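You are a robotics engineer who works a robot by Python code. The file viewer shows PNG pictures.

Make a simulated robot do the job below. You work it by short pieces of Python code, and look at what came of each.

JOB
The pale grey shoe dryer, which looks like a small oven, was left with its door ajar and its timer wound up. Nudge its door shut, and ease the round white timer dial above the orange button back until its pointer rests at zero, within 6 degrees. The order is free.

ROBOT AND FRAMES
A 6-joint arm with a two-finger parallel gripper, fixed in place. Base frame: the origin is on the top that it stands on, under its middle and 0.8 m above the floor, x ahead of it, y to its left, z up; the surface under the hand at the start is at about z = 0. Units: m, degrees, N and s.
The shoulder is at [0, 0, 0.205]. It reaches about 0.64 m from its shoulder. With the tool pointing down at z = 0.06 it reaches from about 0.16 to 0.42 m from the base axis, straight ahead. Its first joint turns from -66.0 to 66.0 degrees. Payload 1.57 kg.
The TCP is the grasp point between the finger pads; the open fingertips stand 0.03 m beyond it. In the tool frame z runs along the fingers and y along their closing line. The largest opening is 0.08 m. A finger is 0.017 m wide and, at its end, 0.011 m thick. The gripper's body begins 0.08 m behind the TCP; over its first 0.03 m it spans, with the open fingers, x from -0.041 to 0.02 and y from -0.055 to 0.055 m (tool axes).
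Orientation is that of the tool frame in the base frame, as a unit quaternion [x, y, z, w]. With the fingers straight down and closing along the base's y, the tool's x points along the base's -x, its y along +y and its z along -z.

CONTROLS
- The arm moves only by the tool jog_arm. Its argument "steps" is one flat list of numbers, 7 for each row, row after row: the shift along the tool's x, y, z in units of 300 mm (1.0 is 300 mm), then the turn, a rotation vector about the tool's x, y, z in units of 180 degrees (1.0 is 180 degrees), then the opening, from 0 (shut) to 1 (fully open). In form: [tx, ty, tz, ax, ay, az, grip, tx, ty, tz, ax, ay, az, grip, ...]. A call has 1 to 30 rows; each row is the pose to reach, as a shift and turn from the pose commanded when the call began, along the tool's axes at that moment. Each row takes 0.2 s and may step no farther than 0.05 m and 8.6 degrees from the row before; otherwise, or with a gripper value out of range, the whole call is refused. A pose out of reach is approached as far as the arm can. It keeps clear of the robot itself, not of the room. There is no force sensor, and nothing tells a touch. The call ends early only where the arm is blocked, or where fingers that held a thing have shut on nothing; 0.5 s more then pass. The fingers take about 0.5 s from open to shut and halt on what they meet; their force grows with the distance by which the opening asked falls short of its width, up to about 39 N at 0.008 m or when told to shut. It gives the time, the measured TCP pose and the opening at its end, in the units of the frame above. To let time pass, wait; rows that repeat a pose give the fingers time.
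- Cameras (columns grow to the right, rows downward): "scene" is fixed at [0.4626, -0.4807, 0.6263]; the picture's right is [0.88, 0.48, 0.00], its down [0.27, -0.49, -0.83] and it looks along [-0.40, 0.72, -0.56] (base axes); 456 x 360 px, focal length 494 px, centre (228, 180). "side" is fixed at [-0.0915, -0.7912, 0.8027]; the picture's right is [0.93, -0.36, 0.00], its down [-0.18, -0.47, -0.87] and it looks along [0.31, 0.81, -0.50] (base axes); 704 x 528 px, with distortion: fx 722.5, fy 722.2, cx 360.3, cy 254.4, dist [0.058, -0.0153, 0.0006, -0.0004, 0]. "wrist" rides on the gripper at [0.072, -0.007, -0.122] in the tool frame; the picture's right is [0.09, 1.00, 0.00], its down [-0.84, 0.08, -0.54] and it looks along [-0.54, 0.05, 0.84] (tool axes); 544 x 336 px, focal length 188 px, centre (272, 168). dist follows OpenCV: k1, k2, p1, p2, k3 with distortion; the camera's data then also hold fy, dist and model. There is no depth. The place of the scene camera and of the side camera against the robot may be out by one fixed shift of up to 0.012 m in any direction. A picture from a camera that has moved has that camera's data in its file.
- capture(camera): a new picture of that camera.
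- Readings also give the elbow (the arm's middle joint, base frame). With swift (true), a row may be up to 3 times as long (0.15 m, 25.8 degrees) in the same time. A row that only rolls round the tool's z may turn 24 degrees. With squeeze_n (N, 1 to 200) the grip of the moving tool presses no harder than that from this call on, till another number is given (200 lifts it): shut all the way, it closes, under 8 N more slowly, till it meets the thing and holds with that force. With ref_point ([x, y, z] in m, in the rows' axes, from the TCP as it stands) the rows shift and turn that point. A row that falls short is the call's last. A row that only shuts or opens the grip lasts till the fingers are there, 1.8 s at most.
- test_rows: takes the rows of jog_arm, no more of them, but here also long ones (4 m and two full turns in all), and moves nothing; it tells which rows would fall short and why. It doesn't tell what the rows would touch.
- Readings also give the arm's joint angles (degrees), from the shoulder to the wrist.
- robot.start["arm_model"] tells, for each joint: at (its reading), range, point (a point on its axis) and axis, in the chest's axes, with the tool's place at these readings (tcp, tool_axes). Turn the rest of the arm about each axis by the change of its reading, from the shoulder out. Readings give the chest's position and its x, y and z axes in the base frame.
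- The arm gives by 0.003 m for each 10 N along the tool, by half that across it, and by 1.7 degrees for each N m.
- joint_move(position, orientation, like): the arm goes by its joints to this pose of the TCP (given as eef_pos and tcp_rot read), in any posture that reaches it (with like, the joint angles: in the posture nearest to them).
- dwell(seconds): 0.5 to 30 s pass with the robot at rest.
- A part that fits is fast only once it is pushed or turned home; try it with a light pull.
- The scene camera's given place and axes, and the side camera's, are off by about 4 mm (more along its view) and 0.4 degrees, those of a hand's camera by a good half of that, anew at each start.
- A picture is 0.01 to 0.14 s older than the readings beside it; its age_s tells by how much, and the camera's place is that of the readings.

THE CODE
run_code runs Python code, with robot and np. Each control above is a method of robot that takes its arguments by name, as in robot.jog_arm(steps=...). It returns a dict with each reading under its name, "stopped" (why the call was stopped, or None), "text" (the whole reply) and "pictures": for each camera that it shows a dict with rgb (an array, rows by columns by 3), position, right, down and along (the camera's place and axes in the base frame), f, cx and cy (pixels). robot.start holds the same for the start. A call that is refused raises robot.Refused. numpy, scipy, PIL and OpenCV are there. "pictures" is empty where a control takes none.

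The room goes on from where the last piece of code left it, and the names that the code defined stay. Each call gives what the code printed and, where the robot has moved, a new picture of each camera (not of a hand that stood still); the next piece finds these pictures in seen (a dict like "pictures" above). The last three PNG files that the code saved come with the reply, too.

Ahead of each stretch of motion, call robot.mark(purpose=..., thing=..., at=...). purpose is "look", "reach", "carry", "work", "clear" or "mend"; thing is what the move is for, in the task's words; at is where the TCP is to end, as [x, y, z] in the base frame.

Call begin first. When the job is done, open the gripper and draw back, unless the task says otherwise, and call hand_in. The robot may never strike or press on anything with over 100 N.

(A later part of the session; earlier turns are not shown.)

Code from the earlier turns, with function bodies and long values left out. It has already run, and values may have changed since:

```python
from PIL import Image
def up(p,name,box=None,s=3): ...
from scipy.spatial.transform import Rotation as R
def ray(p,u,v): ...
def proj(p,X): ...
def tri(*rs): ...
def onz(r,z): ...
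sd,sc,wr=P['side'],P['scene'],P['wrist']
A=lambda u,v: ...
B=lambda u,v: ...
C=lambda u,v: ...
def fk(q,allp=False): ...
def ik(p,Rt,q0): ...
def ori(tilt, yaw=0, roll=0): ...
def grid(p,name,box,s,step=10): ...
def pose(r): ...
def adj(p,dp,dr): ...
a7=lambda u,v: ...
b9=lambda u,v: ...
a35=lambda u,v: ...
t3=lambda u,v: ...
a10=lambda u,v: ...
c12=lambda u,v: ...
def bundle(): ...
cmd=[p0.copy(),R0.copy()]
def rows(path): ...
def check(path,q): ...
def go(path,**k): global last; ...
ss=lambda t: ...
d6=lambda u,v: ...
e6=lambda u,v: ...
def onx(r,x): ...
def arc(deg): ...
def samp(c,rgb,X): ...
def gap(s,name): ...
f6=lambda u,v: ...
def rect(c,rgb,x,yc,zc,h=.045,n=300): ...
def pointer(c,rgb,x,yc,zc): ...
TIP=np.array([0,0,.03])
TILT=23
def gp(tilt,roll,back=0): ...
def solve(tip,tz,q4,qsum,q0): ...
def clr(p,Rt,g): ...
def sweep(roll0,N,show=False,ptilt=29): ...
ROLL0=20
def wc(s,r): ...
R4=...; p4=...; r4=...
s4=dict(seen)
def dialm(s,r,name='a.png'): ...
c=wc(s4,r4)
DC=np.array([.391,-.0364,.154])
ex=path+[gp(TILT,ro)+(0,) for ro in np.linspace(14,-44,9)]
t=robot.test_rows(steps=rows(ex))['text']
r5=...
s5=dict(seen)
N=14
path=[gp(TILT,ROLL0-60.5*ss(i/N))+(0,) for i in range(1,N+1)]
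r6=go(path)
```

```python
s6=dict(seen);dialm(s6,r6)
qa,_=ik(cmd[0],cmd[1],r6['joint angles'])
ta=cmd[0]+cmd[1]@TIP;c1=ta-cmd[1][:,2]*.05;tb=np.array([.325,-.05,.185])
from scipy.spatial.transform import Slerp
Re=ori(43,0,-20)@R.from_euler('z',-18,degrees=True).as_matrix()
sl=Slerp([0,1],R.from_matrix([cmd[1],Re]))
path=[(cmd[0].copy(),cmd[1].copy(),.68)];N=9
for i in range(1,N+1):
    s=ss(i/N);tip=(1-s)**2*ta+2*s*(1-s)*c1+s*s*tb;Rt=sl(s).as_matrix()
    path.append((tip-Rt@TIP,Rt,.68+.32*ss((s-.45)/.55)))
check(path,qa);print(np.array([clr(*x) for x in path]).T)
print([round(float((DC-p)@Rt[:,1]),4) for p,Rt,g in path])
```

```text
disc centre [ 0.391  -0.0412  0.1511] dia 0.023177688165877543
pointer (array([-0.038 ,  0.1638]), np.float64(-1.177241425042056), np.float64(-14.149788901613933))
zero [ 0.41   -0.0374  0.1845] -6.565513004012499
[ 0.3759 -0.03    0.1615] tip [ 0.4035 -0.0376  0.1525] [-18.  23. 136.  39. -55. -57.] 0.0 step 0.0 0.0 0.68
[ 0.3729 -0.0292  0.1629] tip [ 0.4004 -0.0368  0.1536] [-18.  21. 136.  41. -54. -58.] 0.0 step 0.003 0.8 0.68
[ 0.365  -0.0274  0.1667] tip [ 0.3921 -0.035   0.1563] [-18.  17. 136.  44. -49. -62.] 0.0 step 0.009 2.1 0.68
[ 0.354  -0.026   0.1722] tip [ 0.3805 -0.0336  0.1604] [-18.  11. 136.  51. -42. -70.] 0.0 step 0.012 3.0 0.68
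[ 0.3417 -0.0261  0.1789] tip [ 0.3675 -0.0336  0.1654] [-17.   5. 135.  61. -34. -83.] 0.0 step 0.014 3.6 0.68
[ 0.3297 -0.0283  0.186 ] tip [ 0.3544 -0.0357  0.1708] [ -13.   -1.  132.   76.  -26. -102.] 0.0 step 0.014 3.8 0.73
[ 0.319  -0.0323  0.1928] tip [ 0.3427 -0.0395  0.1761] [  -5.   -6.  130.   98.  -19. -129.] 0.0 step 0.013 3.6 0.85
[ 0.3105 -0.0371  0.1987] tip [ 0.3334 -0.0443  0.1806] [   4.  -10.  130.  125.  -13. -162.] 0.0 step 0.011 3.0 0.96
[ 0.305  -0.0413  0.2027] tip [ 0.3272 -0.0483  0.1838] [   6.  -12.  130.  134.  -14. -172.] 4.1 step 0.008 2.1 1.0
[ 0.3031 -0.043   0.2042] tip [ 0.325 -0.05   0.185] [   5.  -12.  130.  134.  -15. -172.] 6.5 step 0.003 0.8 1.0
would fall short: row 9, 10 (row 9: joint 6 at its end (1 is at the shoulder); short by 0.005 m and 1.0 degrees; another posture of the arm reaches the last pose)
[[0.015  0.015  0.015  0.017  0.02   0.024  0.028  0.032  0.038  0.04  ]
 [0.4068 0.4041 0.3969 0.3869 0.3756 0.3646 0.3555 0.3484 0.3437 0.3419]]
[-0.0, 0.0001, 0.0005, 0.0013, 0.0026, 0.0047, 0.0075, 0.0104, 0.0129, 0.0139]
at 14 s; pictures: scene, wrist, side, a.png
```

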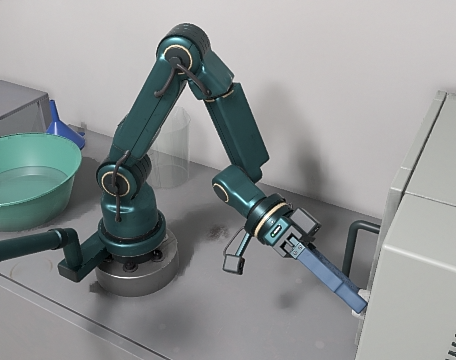

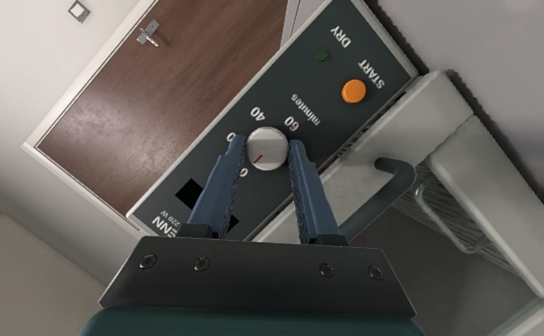

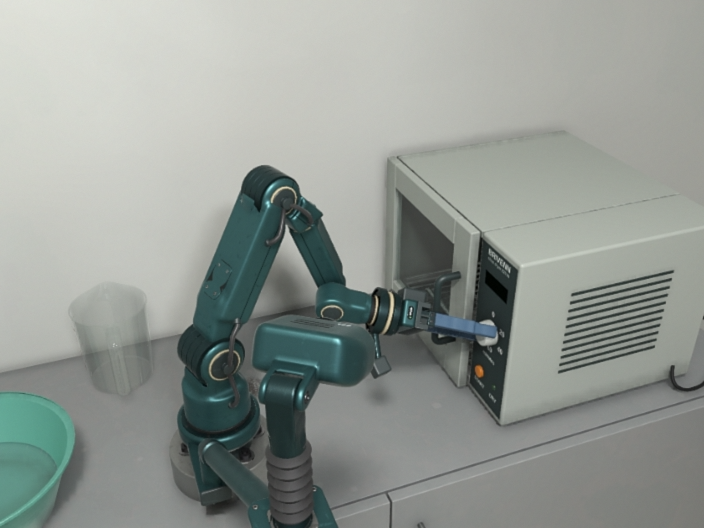

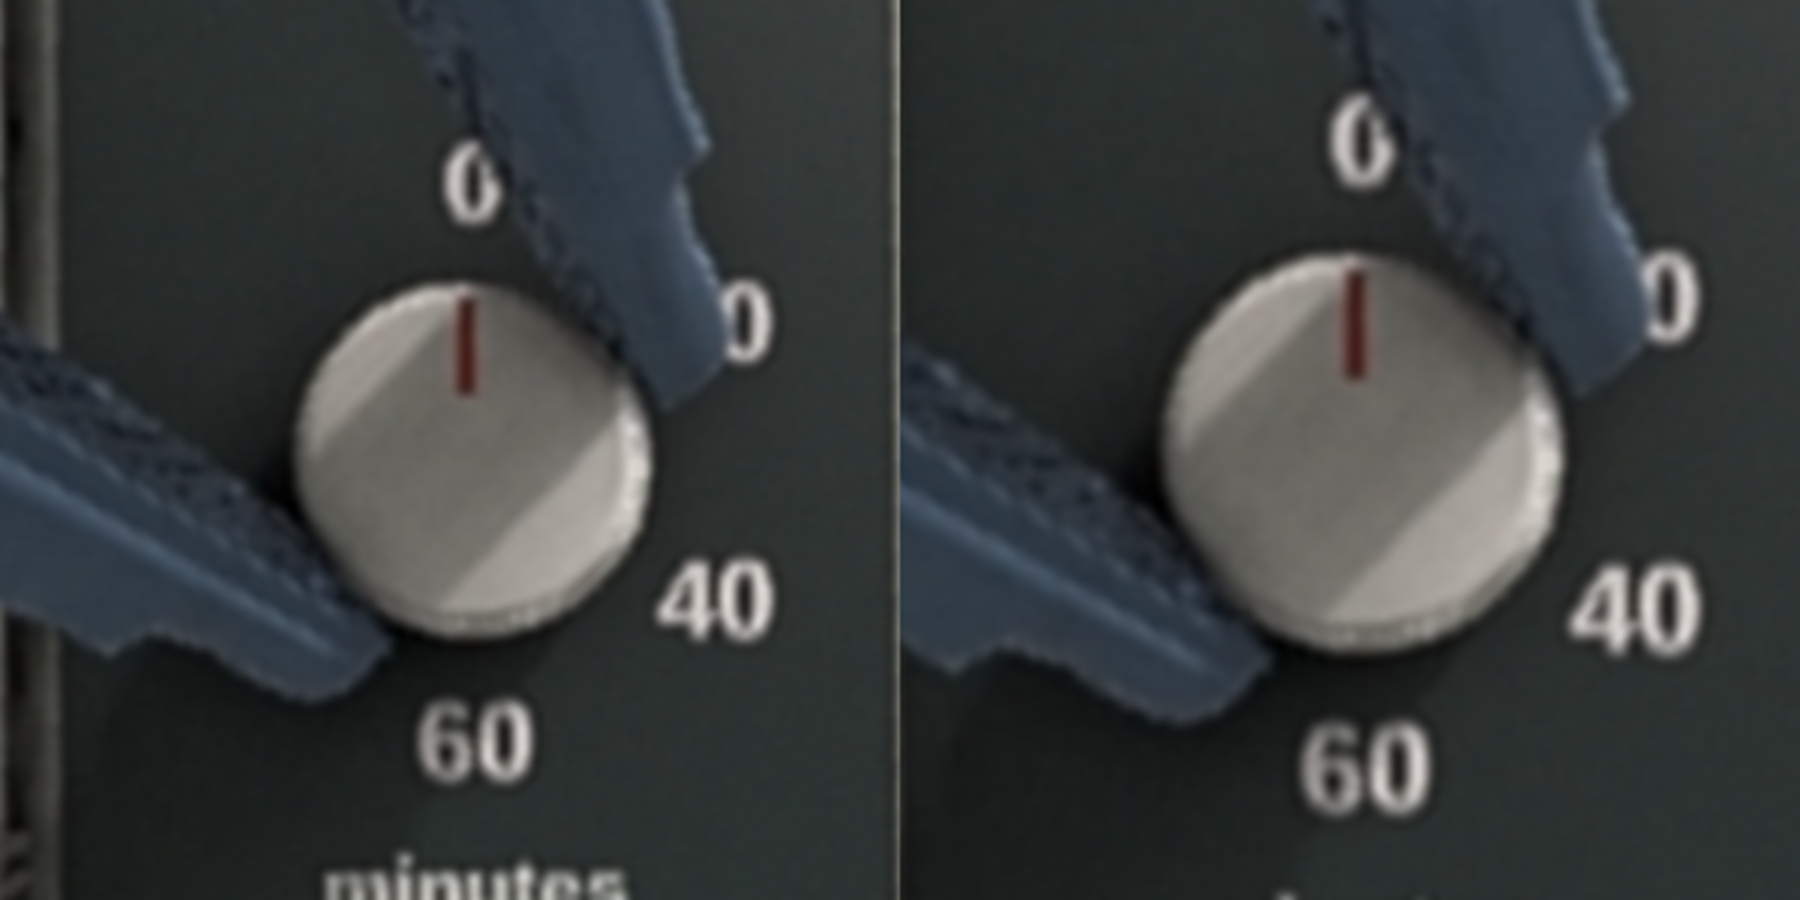

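```python
tb=np.array([.322,-.045,.195]);c1=ta-cmd[1][:,2]*.052
path=[(cmd[0].copy(),cmd[1].copy(),.68)];N=9;q=qa
for i in range(1,N+1):
    s=ss(i/N);tip=(1-s)**2*ta+2*s*(1-s)*c1+s*s*tb
    q=solve(tip,cmd[1][2,2]*(1-s)-np.sin(np.radians(28))*s,qa[4]+18*s,qa[4]+qa[6]-18*s,q)
    path.append(fk(q)+(.68+.32*ss((s-.45)/.55),))
check(path,qa);print(np.array([clr(*x) for x in path]).T)
print([round(float((DC-p)@Rt[:,1]),4) for p,Rt,g in path])
```

```text
[ 0.3759 -0.03    0.1615] tip [ 0.4035 -0.0376  0.1525] [-18.  23. 136.  39. -55. -57.] 0.0 step 0.0 0.0 0.68
[ 0.3727 -0.0292  0.1627] tip [ 0.4002 -0.0368  0.1536] [-18.  21. 136.  40. -55. -58.] 0.0 step 0.004 0.8 0.68
[ 0.3642 -0.0274  0.1662] tip [ 0.3916 -0.0348  0.1566] [-19.  18. 138.  42. -53. -62.] 0.0 step 0.009 2.1 0.68
[ 0.3524 -0.0259  0.1716] tip [ 0.3796 -0.0331  0.1613] [-20.  14. 140.  44. -49. -66.] 0.0 step 0.013 2.5 0.68
[ 0.339  -0.0257  0.1785] tip [ 0.3661 -0.0325  0.1674] [-20.   7. 142.  47. -45. -72.] 0.0 step 0.015 2.3 0.68
[ 0.3257 -0.0275  0.1864] tip [ 0.3525 -0.0337  0.1745] [-18.   0. 143.  50. -38. -78.] 0.0 step 0.016 2.1 0.73
[ 0.3138 -0.0312  0.1945] tip [ 0.3404 -0.0366  0.1818] [-15.  -7. 144.  53. -30. -84.] 0.0 step 0.015 2.3 0.85
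[ 0.3043 -0.0357  0.2018] tip [ 0.3307 -0.0403  0.1884] [-10. -12. 143.  55. -22. -88.] 0.0 step 0.013 2.7 0.96
[ 0.298  -0.0397  0.2071] tip [ 0.3243 -0.0436  0.1932] [ -5. -16. 143.  57. -15. -92.] 0.0 step 0.009 2.3 1.0
[ 0.2958 -0.0414  0.2091] tip [ 0.322 -0.045  0.195] [ -3. -17. 142.  57. -12. -93.] 0.0 step 0.003 0.9 1.0
every row is in reach
[[0.015  0.015  0.017  0.019  0.023  0.027  0.028  0.032  0.038  0.04  ]
 [0.4068 0.404  0.3965 0.386  0.3741 0.3622 0.3521 0.3442 0.3388 0.3368]]
[-0.0, 0.0001, 0.0007, 0.0019, 0.0039, 0.0067, 0.01, 0.0133, 0.0156, 0.0165]
at 14 s; pictures: scene, wrist, side
```

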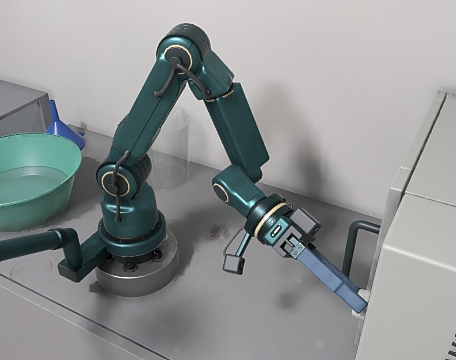

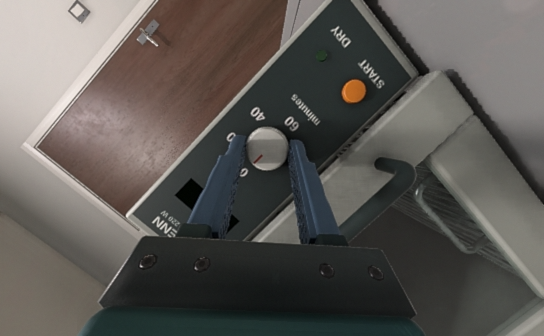

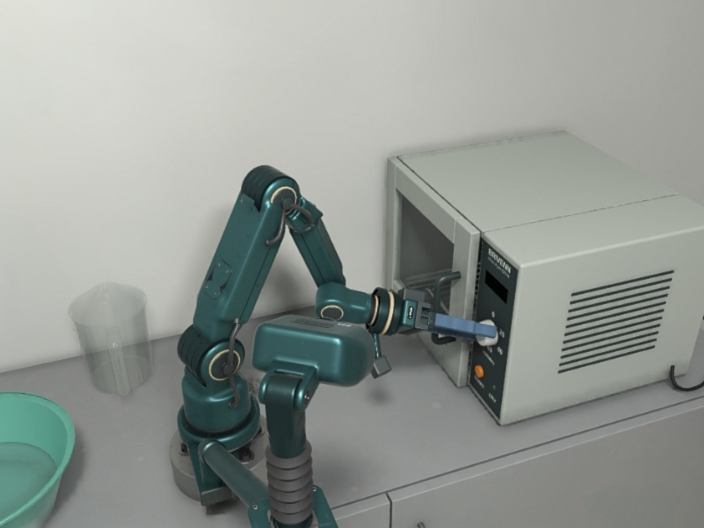

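```python
robot.mark(purpose='clear',thing='round white timer dial',at=path[-1][0].tolist())
r7=go(path)
```

```text
clock: 16.8
eef_pos: [0.2958, -0.0417, 0.2094]
tcp_rot: [-0.248, 0.821, -0.214, 0.468]
width: 0.0794
joint angles: [-3.1, -17.3, 0.0, 142.1, 56.9, -11.5, -92.6]
elbow: [-0.0458, -0.0022, 0.4292]
joints allow a turn about the tool's z of: [270.0, -80.0]
chest position: [0.0002, -0.0005, 0.2046]
chest axes: [[1.0, 0.0, 0.0], [0.0, 1.0, 0.0], [0.0, 0.0, 1.0]]
stopped None err [ 0.     -0.0003  0.0003] [0.0658 0.0618 0.0575]
at 17 s; pictures: scene, wrist, side
```

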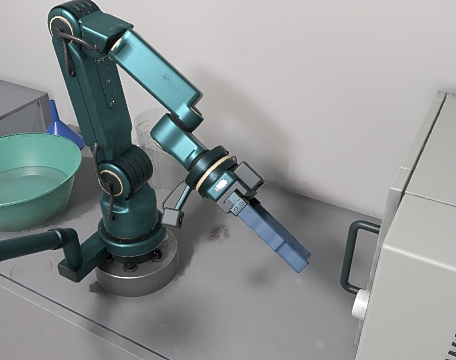

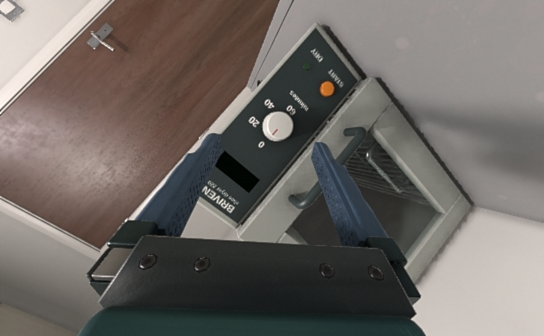

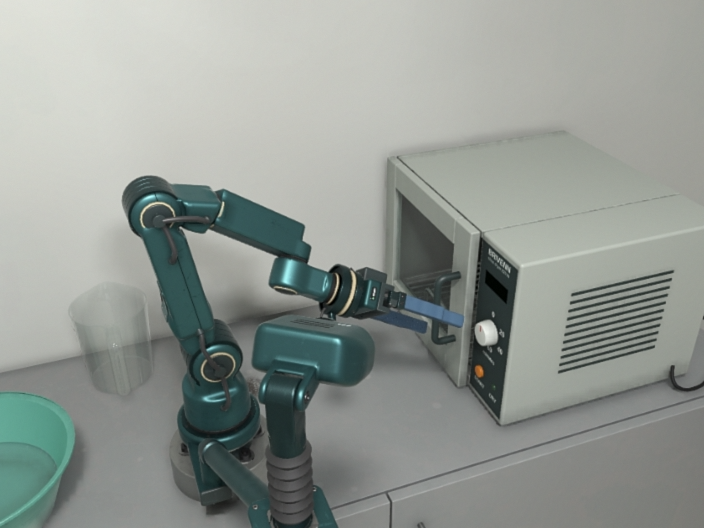

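```python
s7=dict(seen);dialm(s7,r7);gap(s7,'b.png')
d=np.abs(s7['side']['rgb'].astype(int)-sd['rgb'].astype(int)).sum(-1)
Image.fromarray(np.clip(d*2,0,255).astype('uint8')).save('c.png')
```

```text
disc centre [ 0.391  -0.0402  0.1546] dia 0.03623836732580328
pointer (array([-0.0398,  0.163 ]), np.float64(0.8109445836941562), np.float64(-3.05023173443931))
zero [ 0.41   -0.0398  0.1842] -0.882236543655334
scene 0.3 dark width mm 1.42 centre 0.4069 min 70
scene 0.26 dark width mm 1.85 centre 0.4072 min 50
scene 0.22 dark width mm 1.94 centre 0.4074 min 51
scene 0.18 dark width mm 1.86 centre 0.4076 min 50
scene 0.14 dark width mm 1.86 centre 0.4077 min 56
scene 0.1 dark width mm 1.84 centre 0.4079 min 53
scene 0.04 dark width mm 1.9 centre 0.4081 min 60
side 0.3 dark width mm 2.04 centre 0.4063 min 93
side 0.26 dark width mm 1.78 centre 0.4066 min 93
side 0.22 dark width mm 1.39 centre 0.407 min 105
side 0.18 dark width mm 1.73 centre 0.4075 min 93
side 0.14 dark width mm 1.7 centre 0.4078 min 95
side 0.1 dark width mm 1.6 centre 0.4083 min 97
side 0.04 dark width mm 1.65 centre 0.4089 min 97
at 17 s; pictures: a.png, b.png, c.png
```

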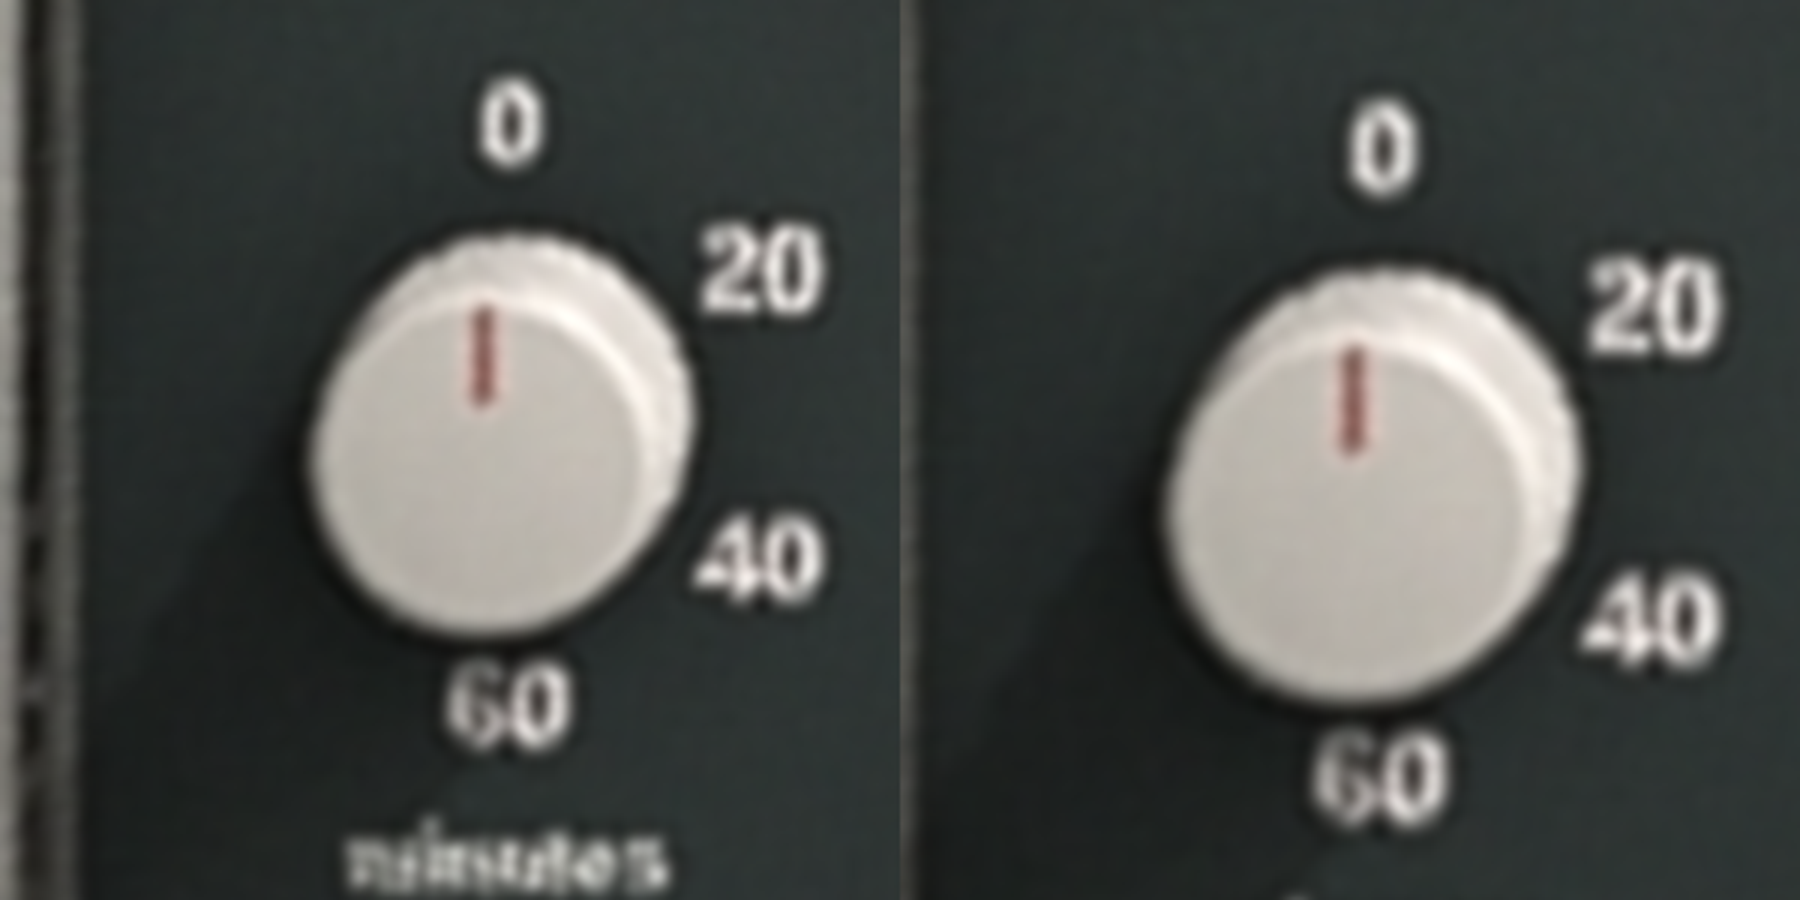

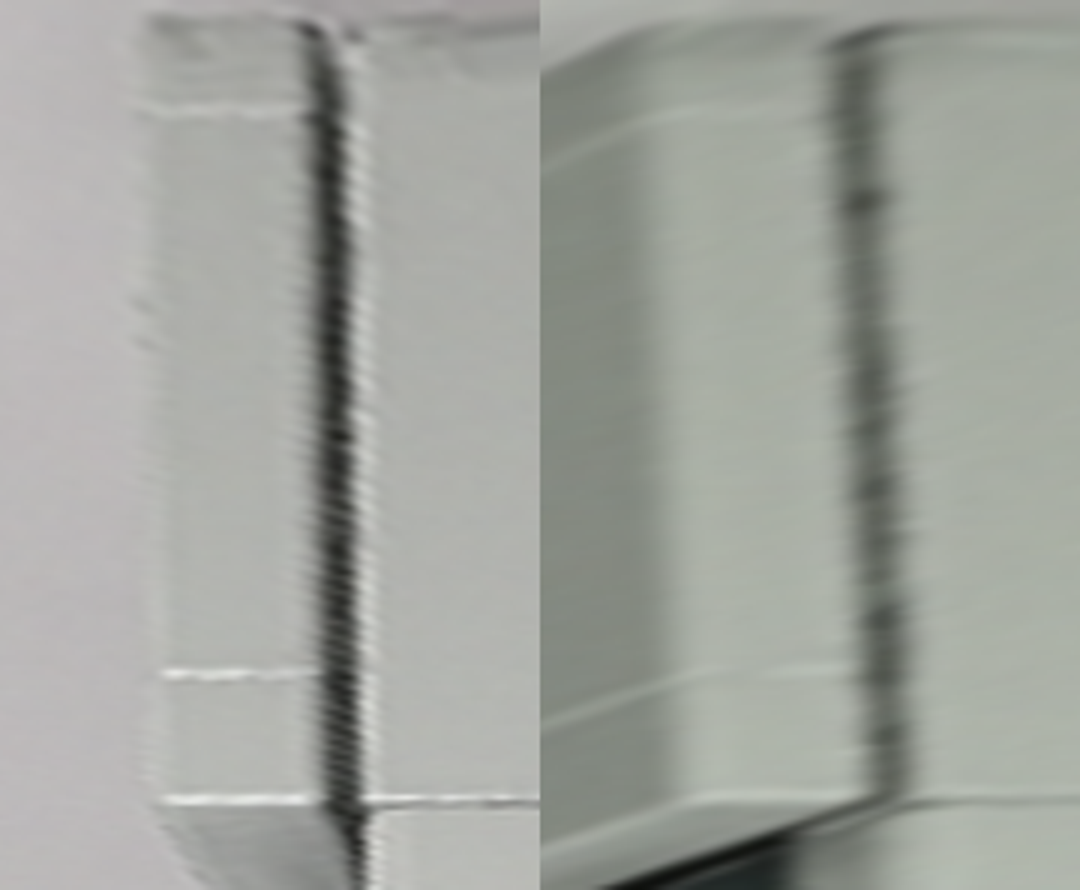

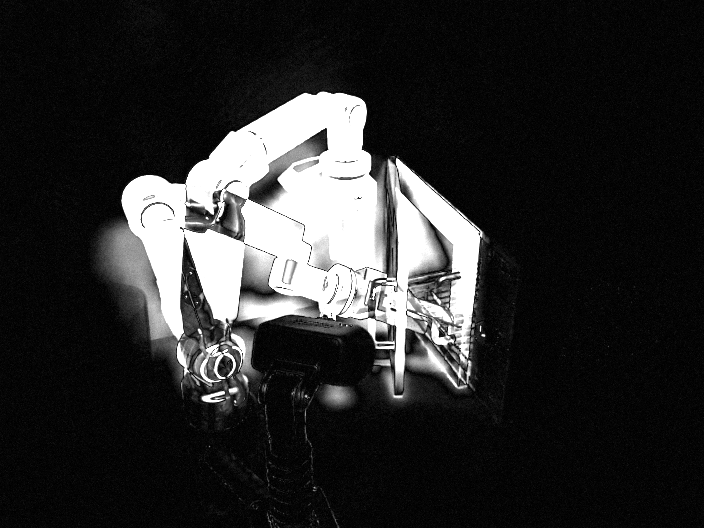

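Request:
hand_in()

```text
Handed in.
```

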